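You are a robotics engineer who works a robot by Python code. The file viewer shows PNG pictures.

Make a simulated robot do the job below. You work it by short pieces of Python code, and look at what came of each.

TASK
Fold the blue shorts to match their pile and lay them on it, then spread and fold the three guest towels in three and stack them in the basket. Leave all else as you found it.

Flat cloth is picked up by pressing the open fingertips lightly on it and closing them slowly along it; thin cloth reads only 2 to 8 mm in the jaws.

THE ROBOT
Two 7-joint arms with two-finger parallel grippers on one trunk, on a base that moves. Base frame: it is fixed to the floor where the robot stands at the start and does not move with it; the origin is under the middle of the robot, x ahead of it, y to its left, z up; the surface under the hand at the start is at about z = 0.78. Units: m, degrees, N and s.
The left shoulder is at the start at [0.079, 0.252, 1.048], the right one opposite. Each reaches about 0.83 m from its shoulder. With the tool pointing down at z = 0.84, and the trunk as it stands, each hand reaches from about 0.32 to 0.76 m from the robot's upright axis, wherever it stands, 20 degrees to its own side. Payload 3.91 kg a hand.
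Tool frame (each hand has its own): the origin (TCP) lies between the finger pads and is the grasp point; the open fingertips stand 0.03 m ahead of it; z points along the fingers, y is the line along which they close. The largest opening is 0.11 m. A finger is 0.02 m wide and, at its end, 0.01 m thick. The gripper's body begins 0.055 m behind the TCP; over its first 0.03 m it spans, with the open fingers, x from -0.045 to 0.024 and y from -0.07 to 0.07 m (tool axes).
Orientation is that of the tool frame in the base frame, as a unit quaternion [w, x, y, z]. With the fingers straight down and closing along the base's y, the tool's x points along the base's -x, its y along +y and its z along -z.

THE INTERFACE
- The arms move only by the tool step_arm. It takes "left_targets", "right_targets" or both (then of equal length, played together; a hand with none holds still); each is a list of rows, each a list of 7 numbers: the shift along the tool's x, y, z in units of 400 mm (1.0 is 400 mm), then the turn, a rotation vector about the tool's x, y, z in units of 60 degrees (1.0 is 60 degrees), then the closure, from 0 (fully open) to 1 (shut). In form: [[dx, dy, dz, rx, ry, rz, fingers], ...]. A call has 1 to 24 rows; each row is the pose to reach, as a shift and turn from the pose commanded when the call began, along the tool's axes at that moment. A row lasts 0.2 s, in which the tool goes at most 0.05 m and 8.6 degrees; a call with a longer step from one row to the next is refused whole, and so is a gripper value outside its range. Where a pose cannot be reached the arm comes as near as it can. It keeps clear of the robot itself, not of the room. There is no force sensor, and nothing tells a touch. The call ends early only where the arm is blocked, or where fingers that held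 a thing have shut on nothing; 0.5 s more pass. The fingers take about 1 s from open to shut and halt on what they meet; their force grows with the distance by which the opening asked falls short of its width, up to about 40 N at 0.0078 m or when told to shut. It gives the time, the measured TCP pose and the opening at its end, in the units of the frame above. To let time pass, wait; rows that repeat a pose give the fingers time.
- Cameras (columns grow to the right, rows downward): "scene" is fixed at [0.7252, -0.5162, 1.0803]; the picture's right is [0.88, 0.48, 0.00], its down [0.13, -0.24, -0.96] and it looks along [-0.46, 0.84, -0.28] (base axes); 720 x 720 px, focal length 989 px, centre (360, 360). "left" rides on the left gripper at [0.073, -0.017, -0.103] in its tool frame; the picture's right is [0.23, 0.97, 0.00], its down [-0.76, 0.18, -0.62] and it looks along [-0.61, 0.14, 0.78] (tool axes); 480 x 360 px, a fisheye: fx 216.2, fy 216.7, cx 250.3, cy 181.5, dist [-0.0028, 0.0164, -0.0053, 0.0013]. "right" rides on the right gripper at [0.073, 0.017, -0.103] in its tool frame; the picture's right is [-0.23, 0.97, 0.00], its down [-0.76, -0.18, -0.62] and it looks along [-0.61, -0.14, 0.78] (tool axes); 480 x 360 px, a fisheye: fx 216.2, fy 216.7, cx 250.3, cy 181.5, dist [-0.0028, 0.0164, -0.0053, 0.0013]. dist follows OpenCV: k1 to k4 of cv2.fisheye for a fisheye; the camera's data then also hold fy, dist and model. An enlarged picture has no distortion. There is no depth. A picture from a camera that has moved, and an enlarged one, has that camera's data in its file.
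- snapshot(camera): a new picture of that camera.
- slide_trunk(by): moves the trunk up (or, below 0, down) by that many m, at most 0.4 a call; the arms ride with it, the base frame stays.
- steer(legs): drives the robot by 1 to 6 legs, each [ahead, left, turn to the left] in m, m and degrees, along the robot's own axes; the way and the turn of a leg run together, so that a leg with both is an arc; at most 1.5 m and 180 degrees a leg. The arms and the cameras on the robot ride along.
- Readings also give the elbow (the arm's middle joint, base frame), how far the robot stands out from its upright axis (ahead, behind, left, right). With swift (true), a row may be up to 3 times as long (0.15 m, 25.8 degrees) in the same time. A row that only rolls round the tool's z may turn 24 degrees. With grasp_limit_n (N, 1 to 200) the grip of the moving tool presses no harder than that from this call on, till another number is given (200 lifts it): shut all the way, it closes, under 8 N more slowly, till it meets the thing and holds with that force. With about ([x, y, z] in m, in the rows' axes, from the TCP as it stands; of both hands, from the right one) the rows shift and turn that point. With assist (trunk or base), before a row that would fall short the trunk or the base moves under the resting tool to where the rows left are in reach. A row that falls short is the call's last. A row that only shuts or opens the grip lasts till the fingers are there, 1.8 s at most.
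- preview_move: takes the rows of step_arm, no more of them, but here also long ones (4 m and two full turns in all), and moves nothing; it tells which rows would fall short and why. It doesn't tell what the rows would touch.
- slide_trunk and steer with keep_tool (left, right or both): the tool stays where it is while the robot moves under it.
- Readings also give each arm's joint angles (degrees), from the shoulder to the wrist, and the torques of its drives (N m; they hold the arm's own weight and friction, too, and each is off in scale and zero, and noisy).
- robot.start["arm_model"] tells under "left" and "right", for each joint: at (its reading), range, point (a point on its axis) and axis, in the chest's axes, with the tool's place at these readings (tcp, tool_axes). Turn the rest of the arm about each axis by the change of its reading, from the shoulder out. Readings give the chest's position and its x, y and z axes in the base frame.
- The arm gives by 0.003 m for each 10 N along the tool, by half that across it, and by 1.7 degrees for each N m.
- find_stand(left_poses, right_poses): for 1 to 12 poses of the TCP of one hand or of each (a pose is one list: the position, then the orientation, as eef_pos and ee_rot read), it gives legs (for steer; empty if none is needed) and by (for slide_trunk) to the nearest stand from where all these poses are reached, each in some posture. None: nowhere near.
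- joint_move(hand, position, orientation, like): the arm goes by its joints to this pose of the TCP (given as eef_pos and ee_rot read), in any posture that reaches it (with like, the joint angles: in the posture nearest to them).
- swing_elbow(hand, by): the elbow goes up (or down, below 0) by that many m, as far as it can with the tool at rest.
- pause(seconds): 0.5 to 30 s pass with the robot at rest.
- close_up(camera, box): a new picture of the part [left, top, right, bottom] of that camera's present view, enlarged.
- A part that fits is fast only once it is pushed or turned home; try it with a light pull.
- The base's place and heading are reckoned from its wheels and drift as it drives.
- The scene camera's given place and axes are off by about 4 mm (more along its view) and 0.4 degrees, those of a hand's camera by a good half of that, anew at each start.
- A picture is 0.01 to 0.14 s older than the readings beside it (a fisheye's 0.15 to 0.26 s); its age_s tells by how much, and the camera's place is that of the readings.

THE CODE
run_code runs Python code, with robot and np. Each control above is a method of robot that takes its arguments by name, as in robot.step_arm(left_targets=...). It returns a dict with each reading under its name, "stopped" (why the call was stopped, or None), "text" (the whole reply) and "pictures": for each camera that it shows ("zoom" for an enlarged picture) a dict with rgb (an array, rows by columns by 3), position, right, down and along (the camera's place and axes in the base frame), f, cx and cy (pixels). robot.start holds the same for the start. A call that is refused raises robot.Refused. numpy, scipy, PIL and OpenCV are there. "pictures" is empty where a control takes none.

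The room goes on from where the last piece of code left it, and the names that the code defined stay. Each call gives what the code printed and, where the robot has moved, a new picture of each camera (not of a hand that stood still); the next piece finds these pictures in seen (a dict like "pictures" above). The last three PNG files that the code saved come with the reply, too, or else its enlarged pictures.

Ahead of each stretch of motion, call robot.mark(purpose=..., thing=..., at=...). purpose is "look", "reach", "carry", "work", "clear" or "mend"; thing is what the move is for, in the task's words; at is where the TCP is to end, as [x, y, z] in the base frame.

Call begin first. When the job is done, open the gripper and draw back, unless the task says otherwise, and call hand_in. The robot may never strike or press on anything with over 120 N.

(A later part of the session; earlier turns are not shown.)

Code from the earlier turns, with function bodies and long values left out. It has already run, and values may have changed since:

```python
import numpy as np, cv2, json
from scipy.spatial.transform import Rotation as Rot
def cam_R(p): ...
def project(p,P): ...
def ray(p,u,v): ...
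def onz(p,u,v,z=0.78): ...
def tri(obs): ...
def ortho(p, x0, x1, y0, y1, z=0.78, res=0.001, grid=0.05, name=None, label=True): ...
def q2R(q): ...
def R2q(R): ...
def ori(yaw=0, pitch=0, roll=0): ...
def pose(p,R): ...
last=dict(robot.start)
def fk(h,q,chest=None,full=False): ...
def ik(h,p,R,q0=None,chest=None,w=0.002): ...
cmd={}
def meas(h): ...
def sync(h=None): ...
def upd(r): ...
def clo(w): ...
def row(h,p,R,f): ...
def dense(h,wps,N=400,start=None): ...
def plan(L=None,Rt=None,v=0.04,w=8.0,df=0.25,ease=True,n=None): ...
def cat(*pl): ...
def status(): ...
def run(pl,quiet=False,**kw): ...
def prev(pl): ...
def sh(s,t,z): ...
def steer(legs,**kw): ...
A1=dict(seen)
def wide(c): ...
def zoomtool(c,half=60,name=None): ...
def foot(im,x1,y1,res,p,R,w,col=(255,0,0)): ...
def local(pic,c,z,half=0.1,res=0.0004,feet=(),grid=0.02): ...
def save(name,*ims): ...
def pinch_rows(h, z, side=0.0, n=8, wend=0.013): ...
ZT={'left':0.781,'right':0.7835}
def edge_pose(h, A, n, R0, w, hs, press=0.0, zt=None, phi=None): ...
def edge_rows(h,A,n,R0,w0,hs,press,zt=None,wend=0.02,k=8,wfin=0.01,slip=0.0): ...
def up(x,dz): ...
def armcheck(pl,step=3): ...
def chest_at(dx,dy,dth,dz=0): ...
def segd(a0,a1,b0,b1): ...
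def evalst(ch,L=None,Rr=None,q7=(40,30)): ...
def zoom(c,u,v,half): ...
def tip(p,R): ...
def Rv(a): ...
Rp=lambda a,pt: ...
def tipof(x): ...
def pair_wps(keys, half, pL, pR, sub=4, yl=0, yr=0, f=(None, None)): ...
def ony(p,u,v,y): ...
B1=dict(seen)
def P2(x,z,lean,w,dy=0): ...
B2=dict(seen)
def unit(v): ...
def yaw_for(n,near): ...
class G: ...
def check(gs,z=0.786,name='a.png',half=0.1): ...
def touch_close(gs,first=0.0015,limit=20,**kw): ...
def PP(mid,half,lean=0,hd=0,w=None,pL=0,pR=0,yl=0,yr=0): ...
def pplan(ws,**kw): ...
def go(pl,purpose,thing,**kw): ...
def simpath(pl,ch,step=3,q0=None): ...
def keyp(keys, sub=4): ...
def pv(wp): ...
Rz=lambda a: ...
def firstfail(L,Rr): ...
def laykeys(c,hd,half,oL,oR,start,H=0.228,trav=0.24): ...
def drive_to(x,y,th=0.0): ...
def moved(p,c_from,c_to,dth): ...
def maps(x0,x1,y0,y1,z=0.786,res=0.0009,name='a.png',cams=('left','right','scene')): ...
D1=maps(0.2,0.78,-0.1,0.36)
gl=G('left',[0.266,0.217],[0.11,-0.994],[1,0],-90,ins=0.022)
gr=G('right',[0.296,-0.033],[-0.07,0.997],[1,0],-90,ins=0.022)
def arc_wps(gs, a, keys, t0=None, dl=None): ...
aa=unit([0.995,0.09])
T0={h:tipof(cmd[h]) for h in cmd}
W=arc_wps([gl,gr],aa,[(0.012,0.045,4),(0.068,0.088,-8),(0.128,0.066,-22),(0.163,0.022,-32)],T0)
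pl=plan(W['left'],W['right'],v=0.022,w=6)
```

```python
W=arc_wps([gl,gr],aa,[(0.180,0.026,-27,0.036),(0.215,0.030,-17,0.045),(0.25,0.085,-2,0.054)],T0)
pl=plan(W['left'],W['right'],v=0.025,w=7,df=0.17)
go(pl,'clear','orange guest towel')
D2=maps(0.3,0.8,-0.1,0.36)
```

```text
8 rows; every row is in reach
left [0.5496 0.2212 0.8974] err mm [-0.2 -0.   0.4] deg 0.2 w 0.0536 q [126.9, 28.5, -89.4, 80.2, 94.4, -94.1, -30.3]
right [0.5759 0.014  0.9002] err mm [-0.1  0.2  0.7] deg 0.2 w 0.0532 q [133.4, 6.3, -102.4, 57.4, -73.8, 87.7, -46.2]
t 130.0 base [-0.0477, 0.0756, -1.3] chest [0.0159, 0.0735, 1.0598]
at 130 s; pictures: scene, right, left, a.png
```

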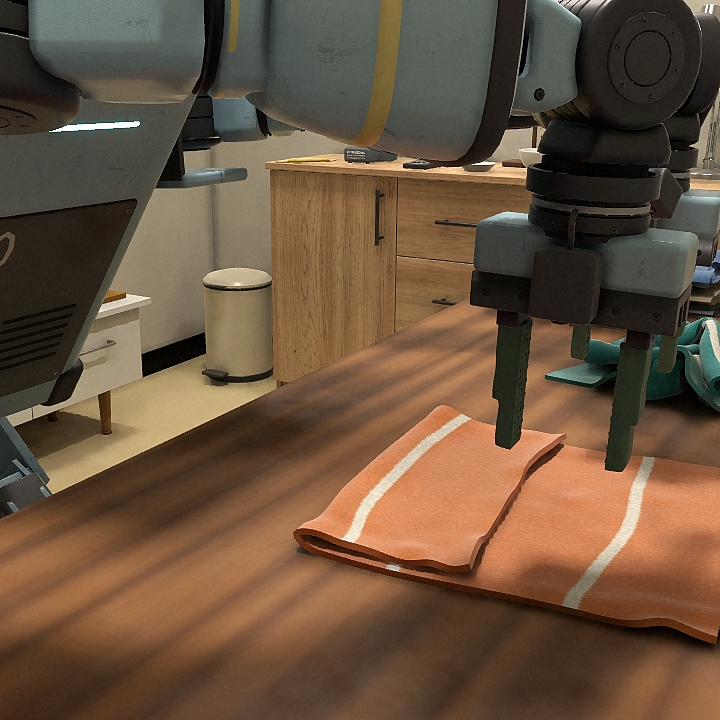

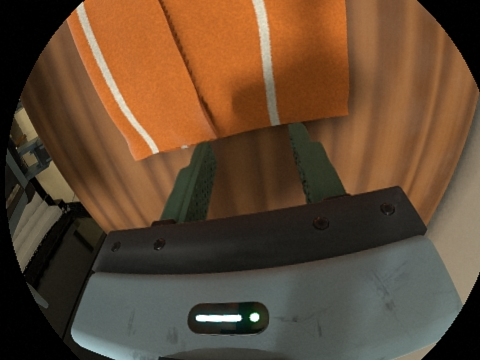

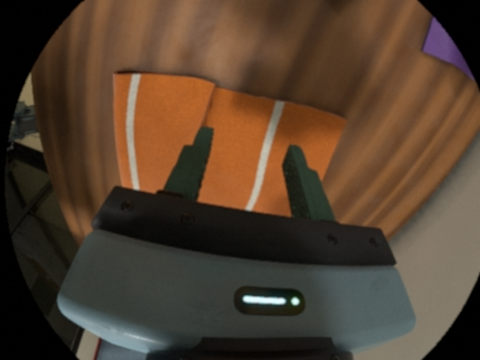

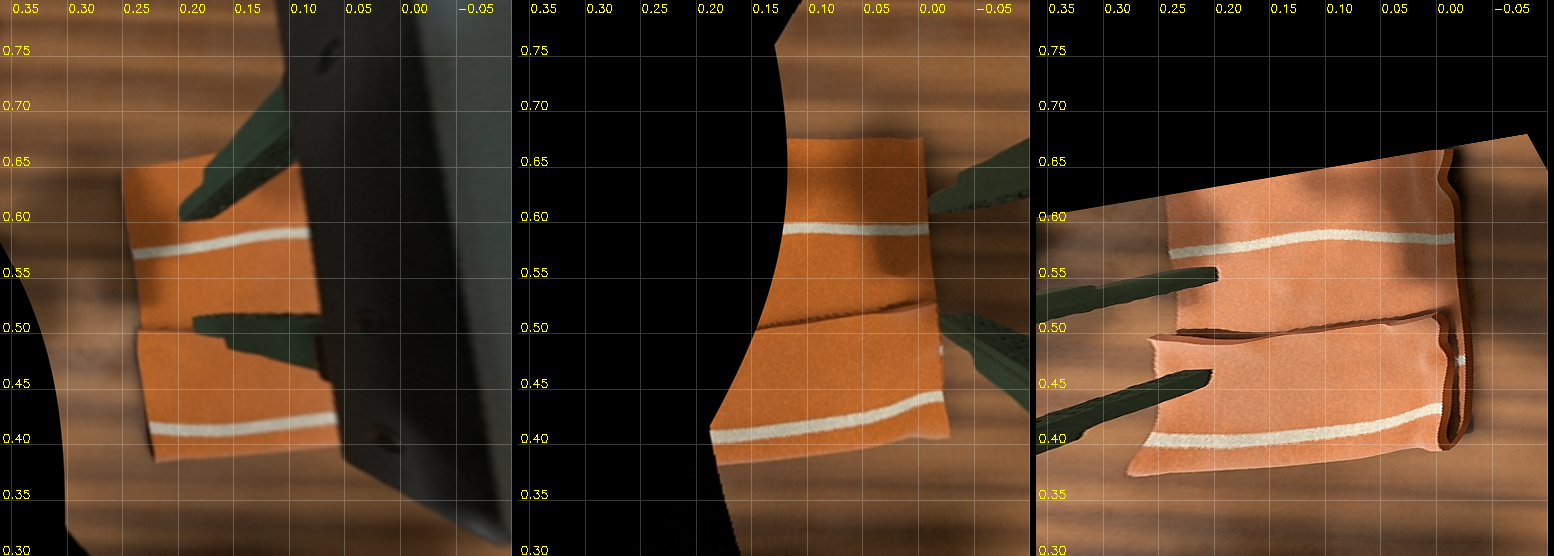

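```python
gl=G('left',[0.649,0.250],[0.17,-0.985],[-1,0],-90,ins=0.022); gr=G('right',[0.676,-0.004],[0.0,1],[-1,0],-90,ins=0.022)
robot.mark(purpose='reach',thing='orange guest towel',at=[float(x) for x in gl.e[0]])
steer([[0.085,0.03,0]])
pl=plan([up(gl.e,0.025)],[up(gr.e,0.025)],v=0.03)
go(pl,'reach','orange guest towel'); check([gl,gr])
```

```text
left [0.6362 0.2487 0.8969] err mm [0. 0. 0.] deg 0.0 w 0.0536 q [126.8, 28.6, -89.3, 80.1, 94.6, -94.1, -30.5]
right [0.6616 0.0405 0.8995] err mm [0. 0. 0.] deg 0.0 w 0.0532 q [133.3, 6.3, -102.4, 57.4, -73.8, 87.7, -46.3]
t 131.4 base [0.0433, 0.1005, -1.7] chest [0.1024, 0.1009, 1.0599]
4 rows; every row is in reach
left [0.6445 0.2266 0.8389] err mm [ 0.8 -0.2  0.7] deg 0.2 w 0.0536 q [121.0, 24.2, -90.3, 74.8, 91.7, -90.1, -28.2]
right [0.6667 0.0181 0.841 ] err mm [-0.1  0.1  0.3] deg 0.2 w 0.0532 q [128.0, 8.1, -104.3, 56.7, -75.8, 84.0, -44.9]
t 132.7 base [0.0436, 0.1006, -1.7] chest [0.1023, 0.1006, 1.0599]
at 133 s; pictures: scene, right, left, a.png
```

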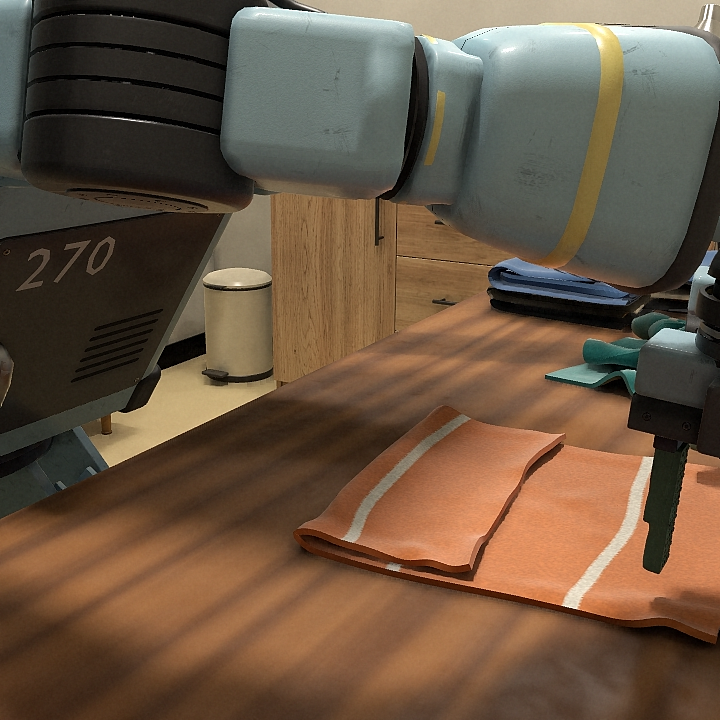

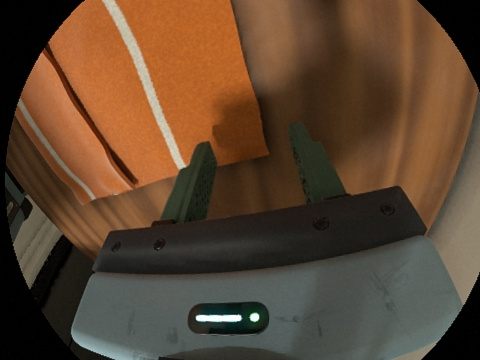

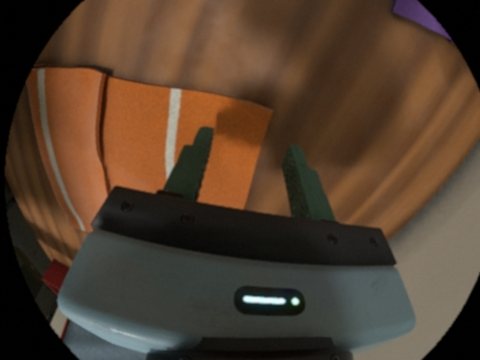

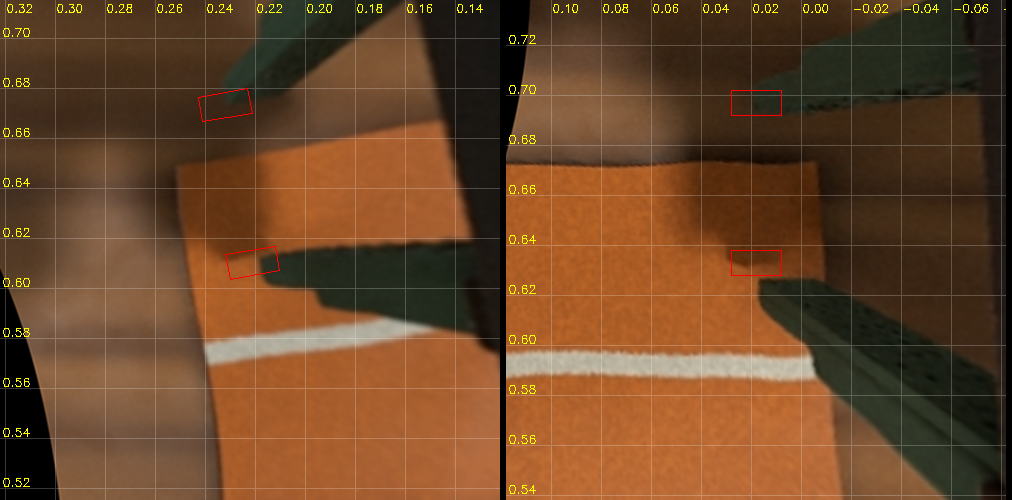

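```python
gr=G('right',[0.673,-0.006],[0.0,1],[-1,0],-90,ins=0.022)
robot.mark(purpose='reach',thing='orange guest towel',at=[float(x) for x in gl.e[0]])
touch_close([gl,gr])
def holds(hs=('left','right'),lo=0.0025): return all(last[h+'_width']>lo for h in hs)
if holds():
    aa=unit([-0.996,-0.085]); T0={h:tipof(cmd[h]) for h in cmd}
    W=arc_wps([gl,gr],aa,[(0.012,0.047,4),(0.072,0.095,-8),(0.138,0.075,-22),(0.176,0.032,-32)],T0)
    go(plan(W['left'],W['right'],v=0.022,w=6),'work','orange guest towel')
```

```text
left give mm 2.3 (free 0.7) press 0.4
right give mm 2.3 (free 0.3) press 0.4
left [0.6257 0.2233 0.8149] err mm [-0.5 -0.4  2.6] deg 0.1 w 0.0046 q [118.7, 24.2, -91.1, 74.8, 94.8, -90.3, -28.2]
right [0.645  0.0162 0.8169] err mm [-1.1  0.2  2.1] deg 0.2 w 0.0053 q [125.4, 8.9, -104.1, 58.0, -74.0, 85.7, -44.6]
t 136.0 base [0.0436, 0.1006, -1.7] chest [0.1014, 0.101, 1.0596]
14 rows; every row is in reach
left [0.431  0.2061 0.84  ] err mm [ 0.6 -0.5  0.6] deg 0.4 w 0.0046 q [124.3, 29.8, -102.6, 142.8, 53.8, -98.4, 34.9]
right [4.501e-01 2.000e-04 8.417e-01] err mm [-0.1  0.5 -0.2] deg 0.2 w 0.0046 q [138.7, 27.2, -114.9, 138.9, -125.7, 78.2, 27.4]
t 139.4 base [0.0436, 0.1006, -1.7] chest [0.1022, 0.1011, 1.06]
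at 139 s; pictures: scene, right, left
```

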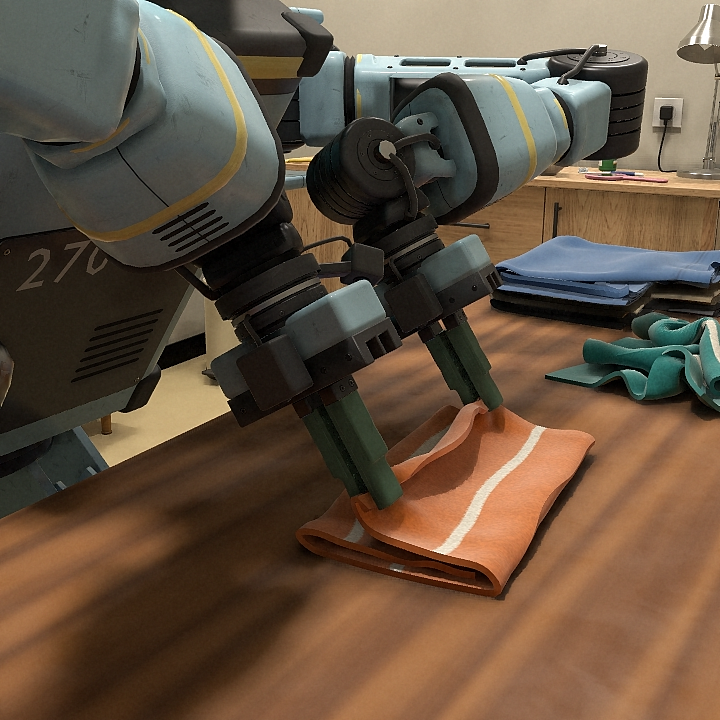

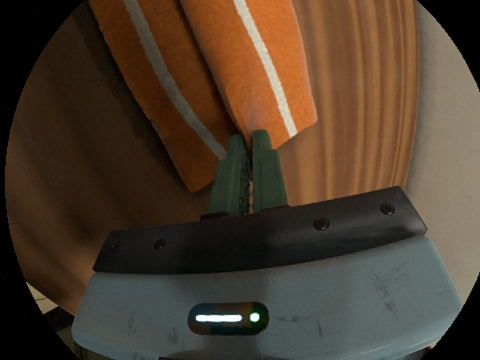

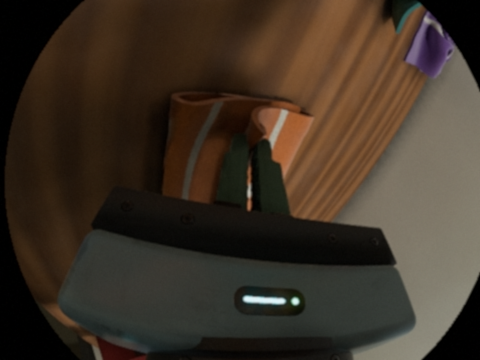

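```python
W=arc_wps([gl,gr],aa,[(0.193,0.036,-26,0.036),(0.226,0.042,-15,0.045),(0.215,0.09,-8,0.055)],T0)
W['left'].append(([0.455,0.235,0.91],ori(5),clo(0.06))); W['right'].append(([0.478,-0.015,0.91],ori(5),clo(0.06)))
pl=plan(W['left'],W['right'],v=0.025,w=8,df=0.17)
go(pl,'clear','orange guest towel')
D3=maps(0.3,0.7,-0.1,0.36,z=0.795)
```

```text
19 rows; every row is in reach
left [0.4547 0.2346 0.9103] err mm [-0.3 -0.4  0.3] deg 0.2 w 0.0595 q [129.4, 40.4, -87.1, 124.1, 98.0, -93.2, 90.6]
right [ 0.4775 -0.0154  0.9099] err mm [-0.5 -0.4 -0.1] deg 0.2 w 0.0602 q [138.4, 32.4, -98.2, 115.4, -78.3, 84.5, -105.1]
t 143.7 base [0.0436, 0.1006, -1.7] chest [0.1021, 0.1007, 1.0593]
at 144 s; pictures: scene, right, left, a.png
```

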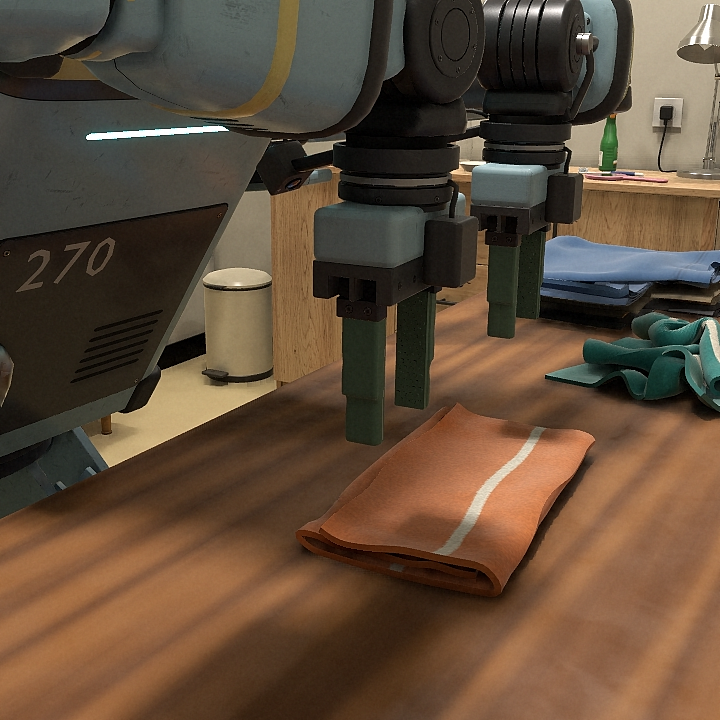

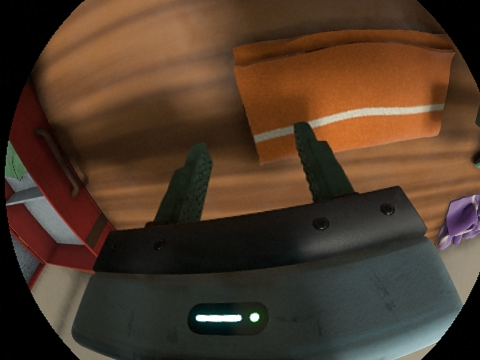

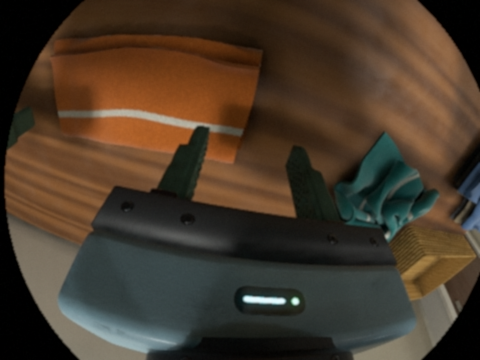

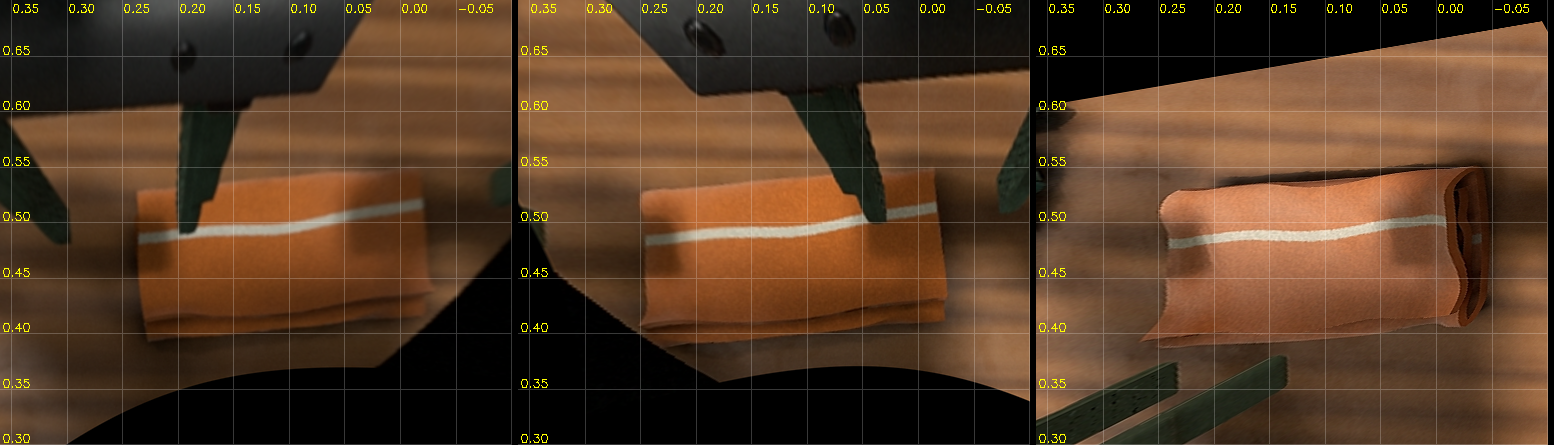

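```python
gl=G('left',[0.462,0.234],[0.997,0.07],[0,-1],0,ins=0.0,depth=0.04,w0=0.058,hs=0.010); gr=G('right',[0.480,-0.021],[0.997,0.07],[0,1],0,ins=0.0,depth=0.04,w0=0.058,hs=0.010)
go(plan([up(gl.e,0.035)],[up(gr.e,0.035)],v=0.03),'reach','orange guest towel'); check([gl,gr],z=0.792)
```

```text
2 rows; every row is in reach
left [0.463  0.2268 0.8514] err mm [ 0.5 -0.3  0.1] deg 0.3 w 0.0595 q [120.1, 44.0, -88.8, 124.8, 88.6, -82.2, 86.4]
right [ 0.4794 -0.0133  0.854 ] err mm [-0.1  0.8  0.2] deg 0.3 w 0.0572 q [130.8, 36.3, -100.5, 117.0, -84.6, 74.0, -106.3]
t 144.7 base [0.0436, 0.1006, -1.7] chest [0.1019, 0.1011, 1.0608]
at 145 s; pictures: scene, right, left, a.png
```

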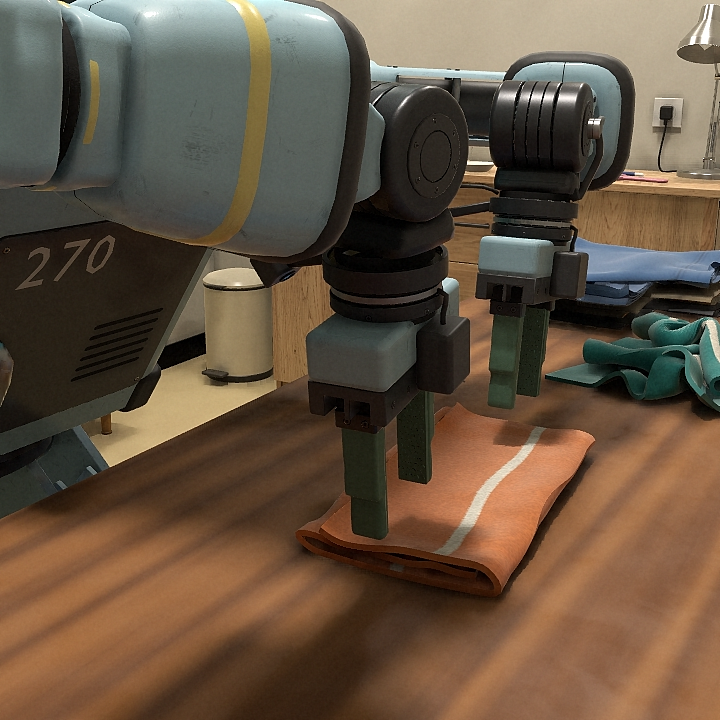

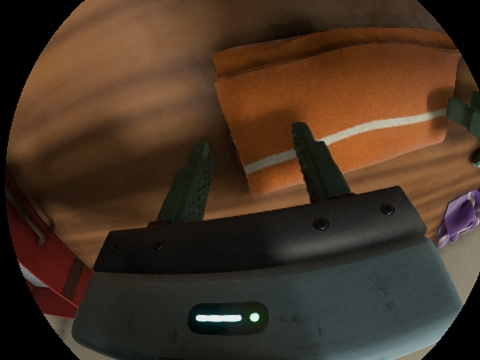

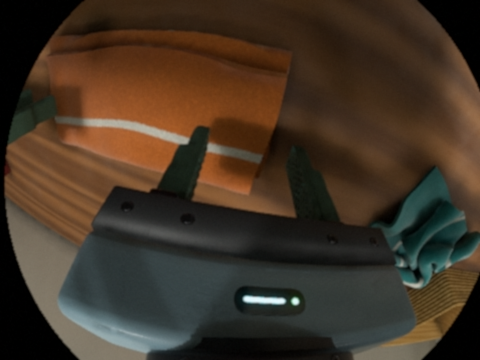

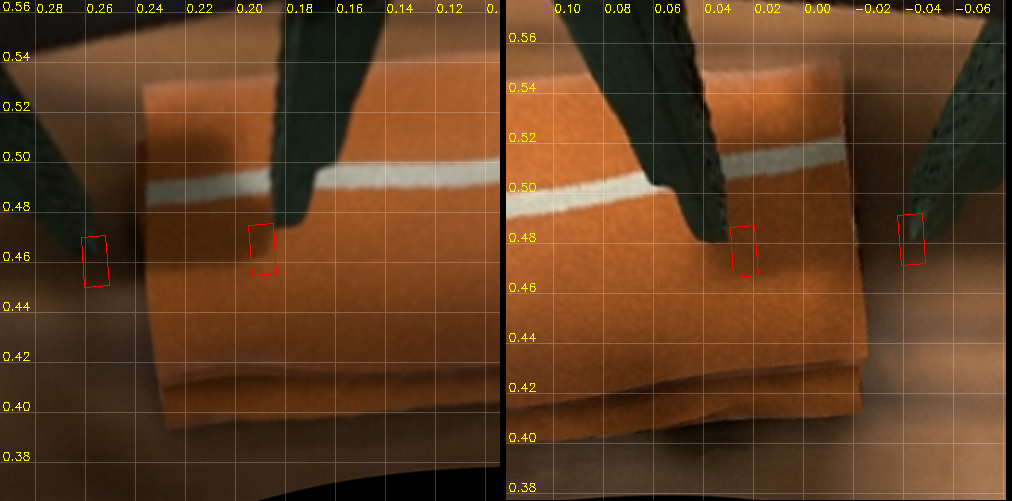

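```python
robot.mark(purpose='reach',thing='orange guest towel',at=[float(x) for x in gl.e[0]])
touch_close([gl,gr],first=0.001,wend=0.024,wfin=0.016,slip=0.0)
save('a.png',zoomtool('left',70)['rgb'],zoomtool('right',70)['rgb'],cv2.resize(zoom('scene',440,500,160)['rgb'],(600,600)))
```

```text
left give mm 2.1 (free 0.1) press 0.1
right give mm 1.1 (free 0.2) press 1.1
left [0.4641 0.2098 0.8173] err mm [ 0.5 -0.7  2.7] deg 0.2 w 0.0129 q [114.4, 46.1, -89.5, 125.1, 83.4, -71.6, 84.4]
right [0.4784 0.0029 0.8192] err mm [0.  0.4 3.1] deg 0.3 w 0.0129 q [125.0, 38.4, -100.7, 117.0, -87.5, 64.2, -108.7]
t 148.5 base [0.0436, 0.1006, -1.7] chest [0.1018, 0.1011, 1.0582]
at 149 s; pictures: scene, right, left, a.png
```

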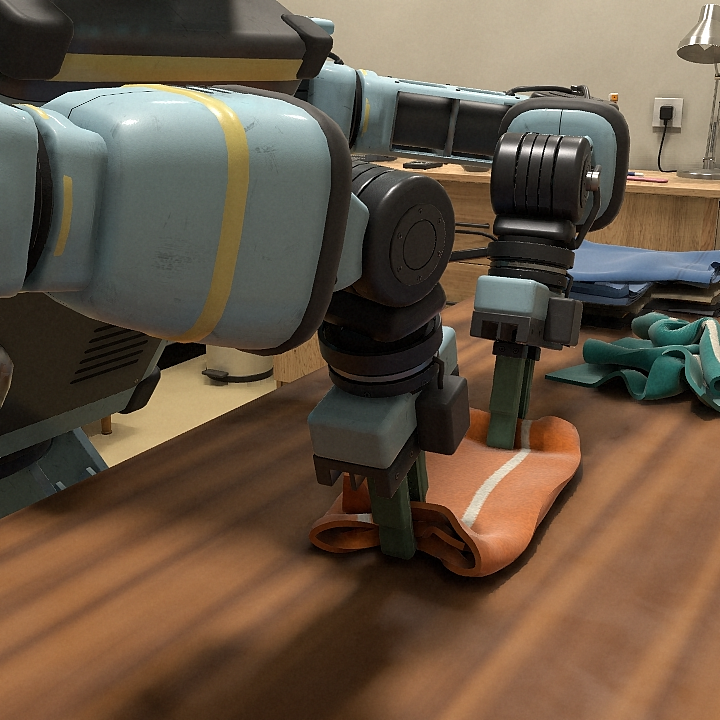

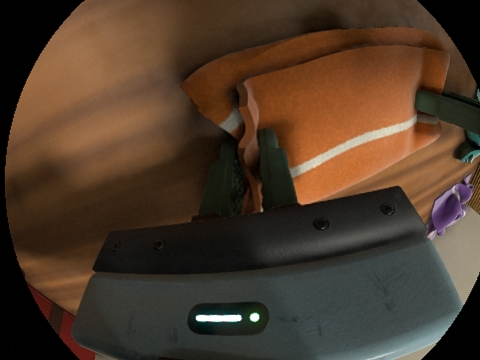

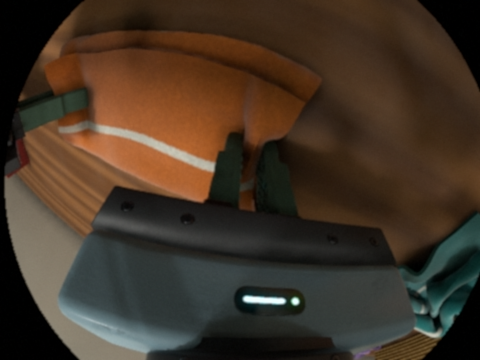

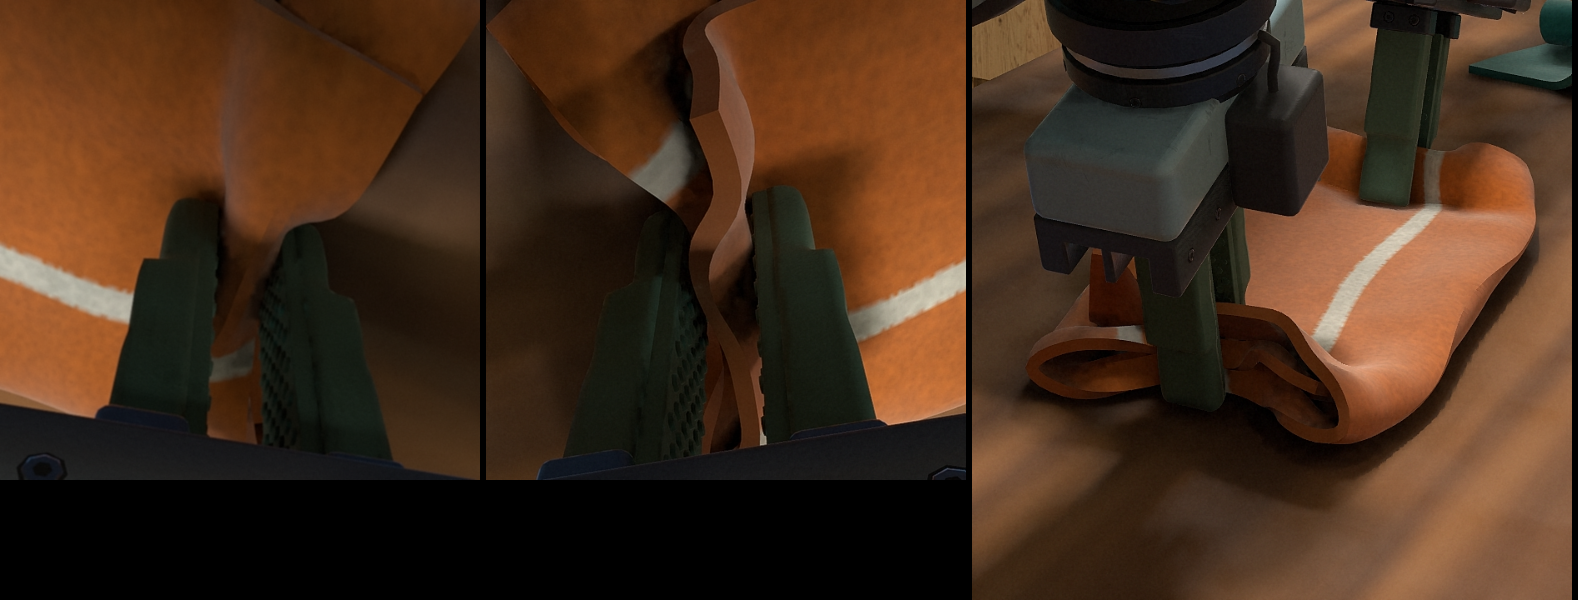

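```python
def EP(mid,half,roll,hd=0,w=None,pitch=0):
    # hands closing along the line between them; roll>0: fingers lean toward each other
    Rz=Rot.from_euler('z',hd,degrees=True); out=[]
    for sg in (1,-1):
        R=Rz*ori(0,pitch,-sg*roll); out.append((tip(np.array(mid,float)+Rz.apply([0,sg*half,0]),R),R,None if w is None else clo(w)))
    return out
def pairstate():
    tL,tR=tipof(cmd['left']),tipof(cmd['right']); return (tL+tR)/2,np.linalg.norm((tL-tR)[:2])/2,np.degrees(np.arctan2(-(tL-tR)[0],(tL-tR)[1]))
M,half,hd0=pairstate(); print(M,half,hd0)
pl=pplan([EP(M+[0.005,0,0.05],half,16,hd0),EP([0.56,0.10,0.93],half,12,2),EP([0.66,0.10,0.965],half,8,0)],v=0.035)
go(pl,'carry','orange guest towel')
```

```text
[0.471      0.1065     0.78668793] 0.09546340920715436 4.045006882754441
10 rows; every row is in reach
left [0.6596 0.1992 0.9953] err mm [-0.4 -0.4  0.6] deg 0.4 w 0.0106 q [133.0, 20.6, -82.5, 67.7, 99.6, -97.6, 51.0]
right [6.595e-01 5.000e-04 9.948e-01] err mm [-0.5  0.1  0.1] deg 0.5 w 0.0116 q [138.3, 16.4, -92.7, 63.3, -72.0, 91.8, -133.5]
t 151.8 base [0.0436, 0.1006, -1.7] chest [0.1021, 0.1011, 1.0598]
at 152 s; pictures: scene, right, left
```

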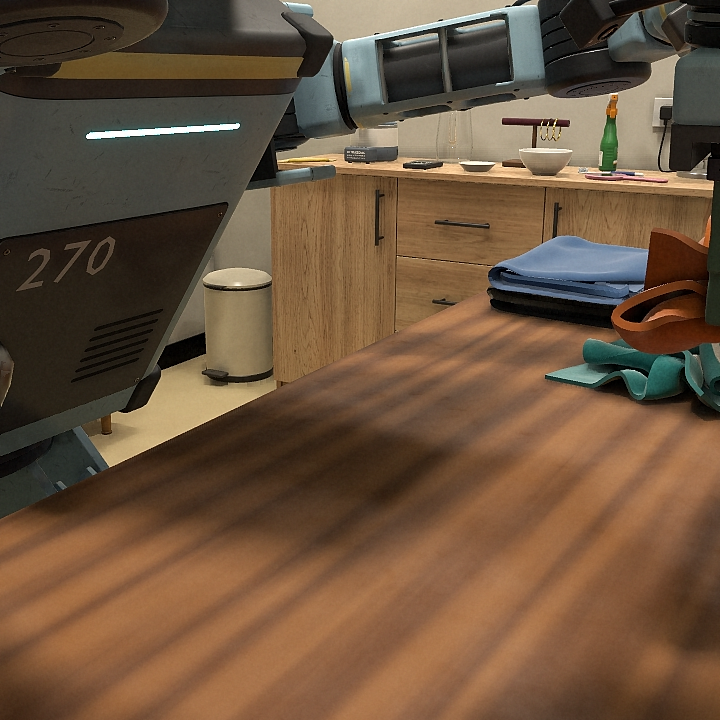

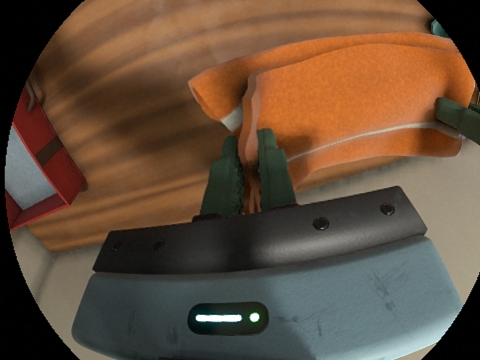

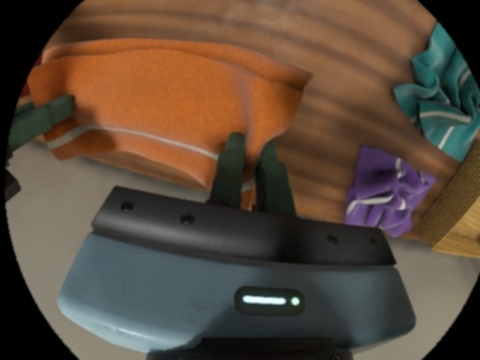

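```python
print('left knee',tri([(B2['left'],125,38),(B2['right'],118,55)]),'right knee',tri([(B2['left'],127,95),(B2['right'],140,120)]))
print('feet',tri([(B2['left'],148,22),(B2['right'],148,60)]),tri([(B2['left'],145,68),(B2['right'],162,98)]))
save('a.png',cv2.resize(B2['left']['rgb'][0:200,0:330],None,fx=4,fy=4,interpolation=cv2.INTER_CUBIC))
save('b.png',cv2.resize(B1['left']['rgb'][0:240,0:240],None,fx=3,fy=3,interpolation=cv2.INTER_CUBIC),cv2.resize(A1['left']['rgb'][40:280,240:480],None,fx=3,fy=3,interpolation=cv2.INTER_CUBIC))
```

```text
left knee (array([-0.00527958,  0.88694233,  0.47950675]), array([0.0008, 0.0008])) right knee (array([-0.05283811,  0.65623532,  0.37684157]), array([0.0073, 0.0073]))
feet (array([-0.08928791,  0.88513106, -0.01767587]), array([0.0046, 0.0046])) (array([-0.05426819,  0.67456606,  0.09018632]), array([0.0093, 0.0093]))
at 152 s; pictures: a.png, b.png
```

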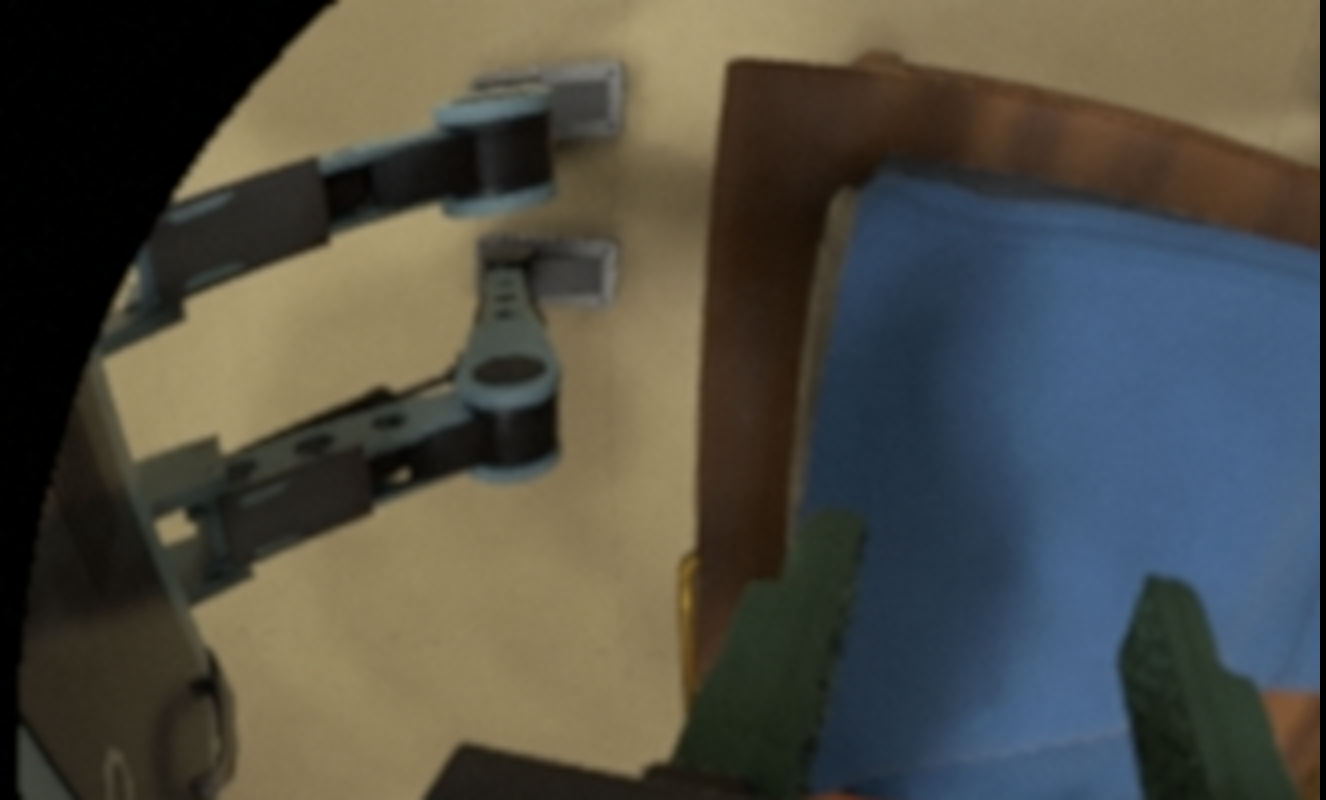

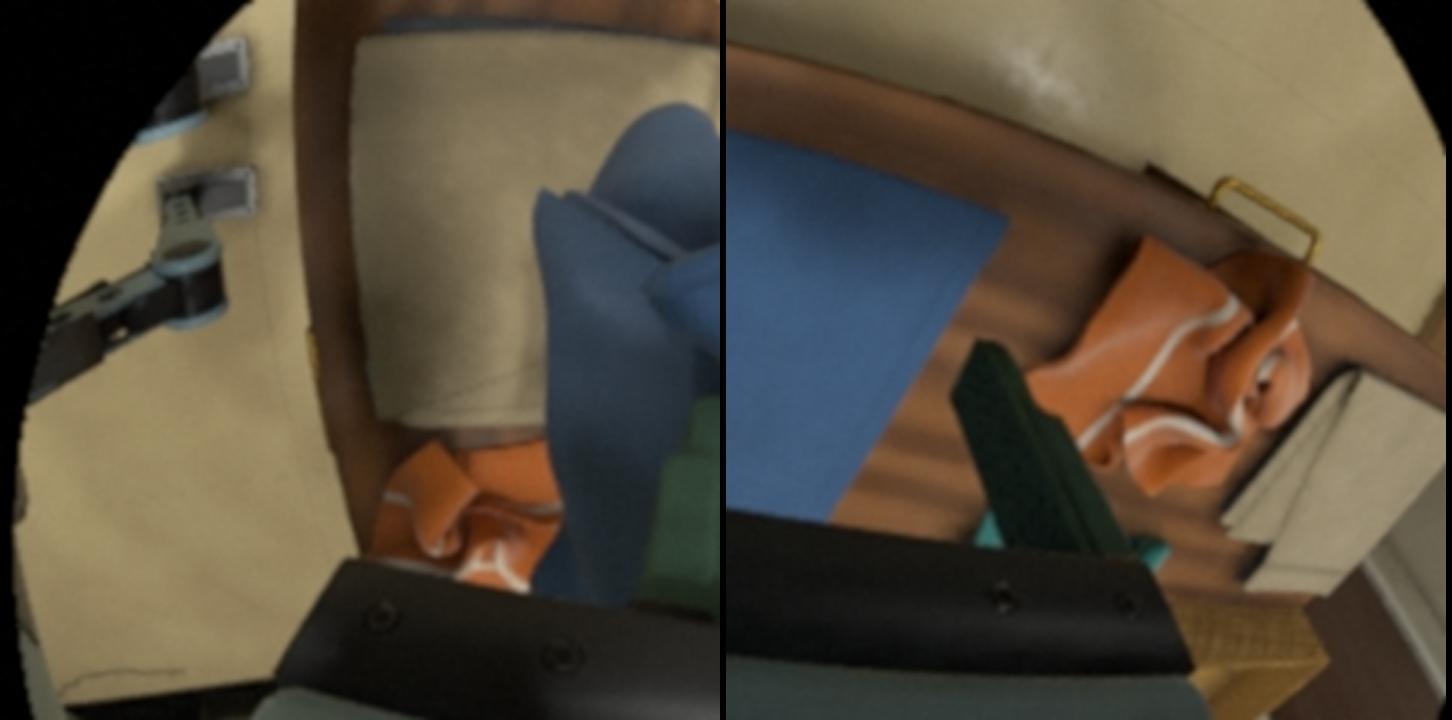

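```python
print('handle',tri([(A1['left'],437,119),(B2['left'],171,140)]))
robot.mark(purpose='carry',thing='orange guest towel',at=[0.69,0.885,0.83])
b=last['robot x, y, heading']
drive_to(-0.005,0.785,0.0)
E1=maps(0.45,0.95,0.55,1.05,z=0.79,res=0.0008,cams=('left','right'))
```

```text
handle (array([0.18081017, 0.68030044, 0.66792651]), array([0.0009, 0.0009]))
left [0.5998 0.8672 0.9952] err mm [0. 0. 0.] deg 0.0 w 0.0106 q [133.0, 20.6, -82.4, 67.7, 99.7, -97.6, 51.0]
right [0.6034 0.6684 0.9943] err mm [0. 0. 0.] deg 0.0 w 0.0116 q [138.3, 16.4, -92.7, 63.4, -71.9, 91.8, -133.5]
t 158.2 base [-0.0175, 0.7585, -0.5] chest [0.044, 0.7588, 1.06]
at 158 s; pictures: scene, right, left, a.png
```

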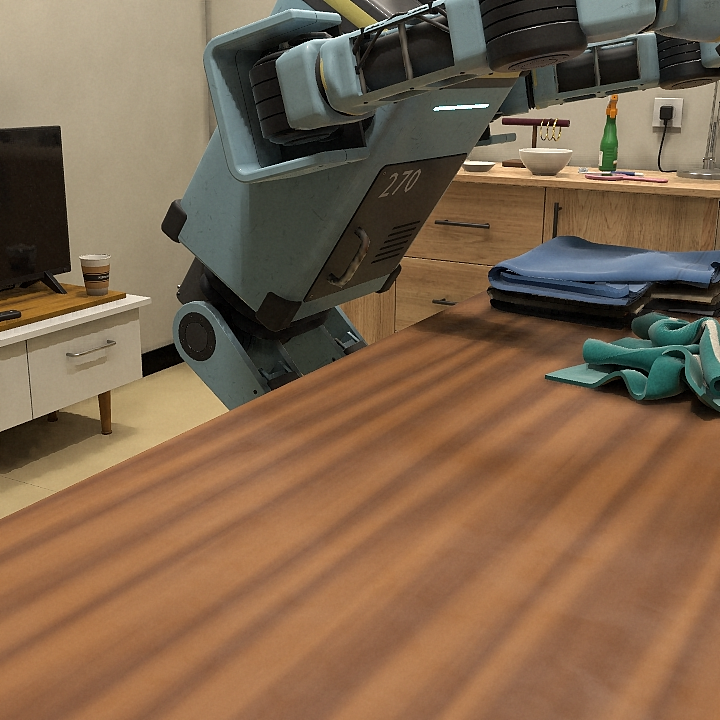

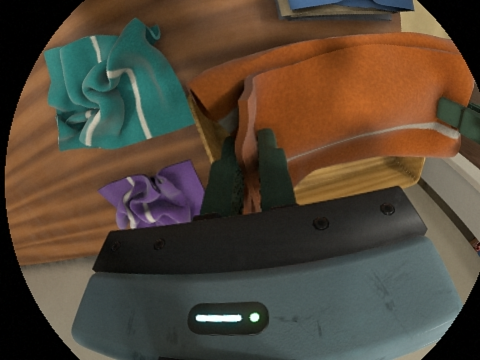

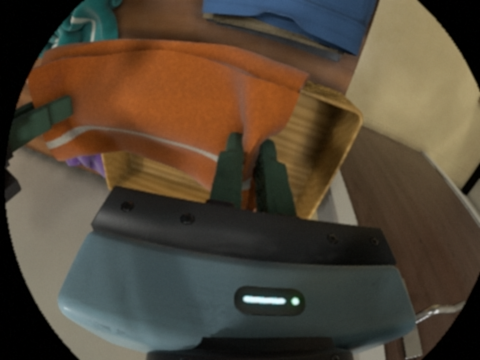

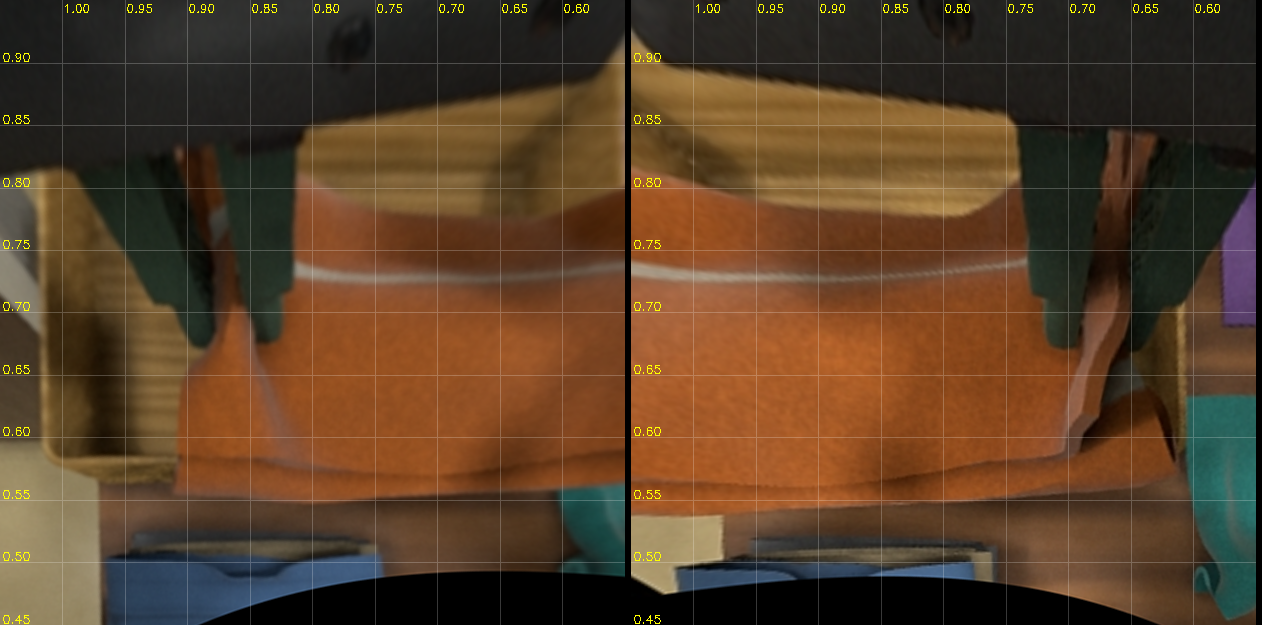

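```python
print('far-right',tri([(B1['left'],323,152),(B1['right'],366,84)]))
print('near-left',tri([(B1['left'],303,18),(B2['left'],425,93)]),'far-left',tri([(B1['left'],374,49),(B2['left'],473,128)]))
print('near-right',tri([(B1['right'],293,101),(B2['right'],424,122)]))
for zr_ in (0.865,):
    save('a.png',ortho(B1['left'],0.5,0.9,0.57,1.02,z=zr_,res=0.0009),ortho(E1['left'],0.5,0.9,0.57,1.02,z=zr_,res=0.0009),ortho(E1['right'],0.5,0.9,0.57,1.02,z=zr_,res=0.0009))
print('now near-left',tri([(E1['left'],362,114),(B1['left'],303,18)]))
```

```text
far-right (array([0.81445602, 0.62885566, 0.8702965 ]), array([0.0073, 0.0073]))
near-left (array([0.57439971, 0.97863682, 0.85654156]), array([0.0045, 0.0045])) far-left (array([0.82570462, 0.98248127, 0.85320699]), array([0.0023, 0.0023]))
near-right (array([0.56817766, 0.63773904, 0.8838244 ]), array([0.0021, 0.0021]))
now near-left (array([0.56781996, 0.97401379, 0.86470154]), array([0.0004, 0.0004]))
at 158 s; pictures: a.png
```

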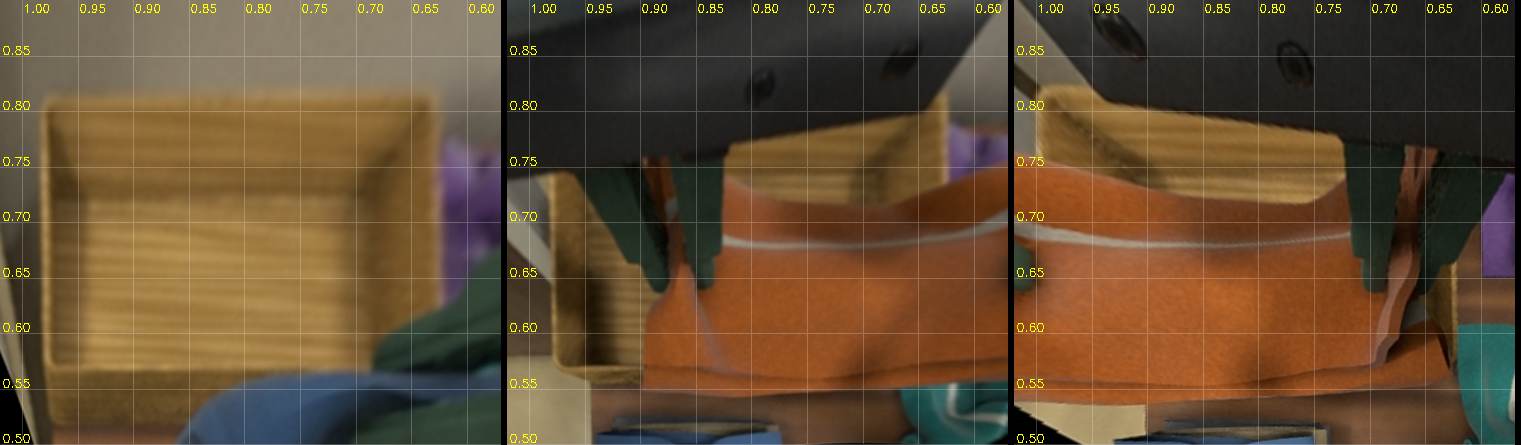

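```python
M,half,hd0=pairstate(); BC=np.array([0.690,0.801])
pl=pplan([EP([0.675,0.795,0.95],half,8,0,pitch=8),EP([*BC,0.88],half,7,0,pitch=11),EP([*BC,0.812],half,7,0,pitch=11)],v=0.025)
go(pl,'carry','orange guest towel')
```

```text
10 rows; every row is in reach
left [0.684  0.9006 0.8409] err mm [-0.3  0.8 -0.3] deg 0.1 w 0.0106 q [119.5, 19.2, -87.3, 56.7, 85.2, -76.5, 37.5]
right [0.6842 0.7033 0.8408] err mm [-0.1  1.1 -0.4] deg 0.3 w 0.0114 q [123.9, 4.3, -98.4, 44.5, -84.7, 71.9, -141.1]
t 160.5 base [-0.0175, 0.7587, -0.5] chest [0.044, 0.7593, 1.0601]
at 161 s; pictures: scene, right, left
```

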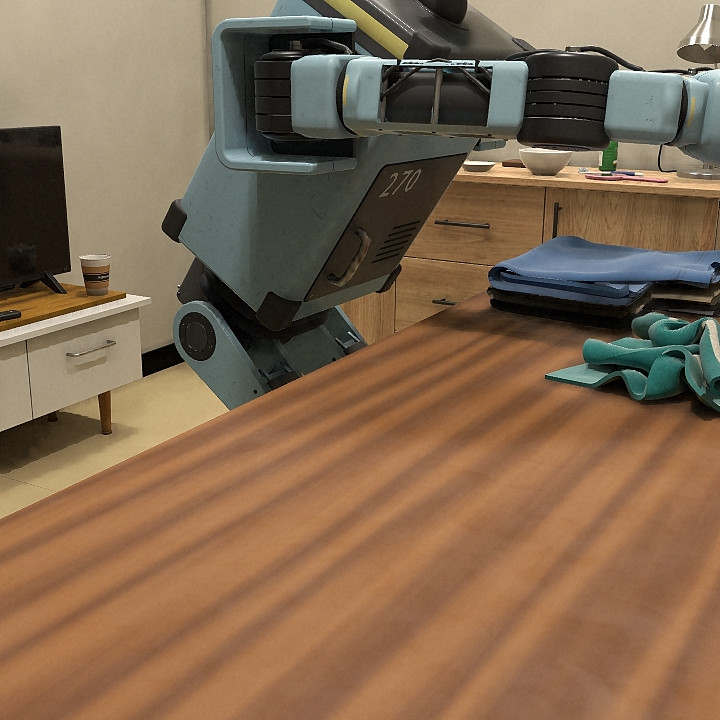

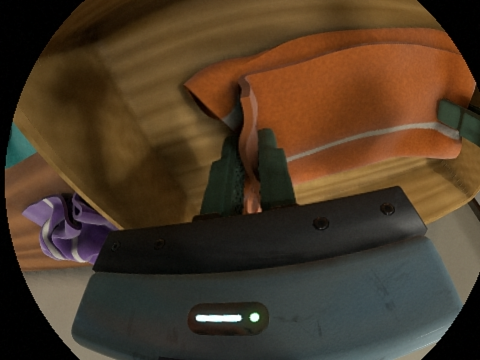

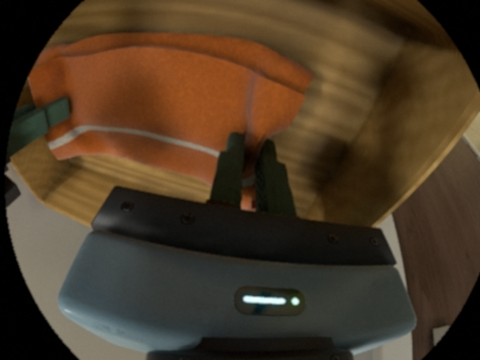

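```python
pl=pplan([EP([*BC,0.811],half+0.017,5,0,w=0.046,pitch=11),EP([*BC,0.86],half+0.022,2,0,w=0.05,pitch=11),EP([0.67,0.801,0.96],half+0.022,0,0,w=0.054,pitch=6)],v=0.03,df=0.15)
go(pl,'clear','orange guest towel')
E2=maps(0.52,0.87,0.58,1.02,z=0.805,res=0.0007,cams=('left','right'))
```

```text
9 rows; every row is in reach
left [0.6665 0.9184 0.9898] err mm [-0.4  0.2 -0. ] deg 0.3 w 0.0538 q [133.4, 15.6, -85.1, 50.3, 89.2, -97.6, 35.2]
right [0.6667 0.6849 0.9903] err mm [-0.2  1.1  0.5] deg 0.3 w 0.0526 q [137.2, -0.1, -95.9, 35.3, -80.6, 93.4, -145.1]
t 162.8 base [-0.0175, 0.7587, -0.5] chest [0.0439, 0.7592, 1.0605]
at 163 s; pictures: scene, right, left, a.png
```

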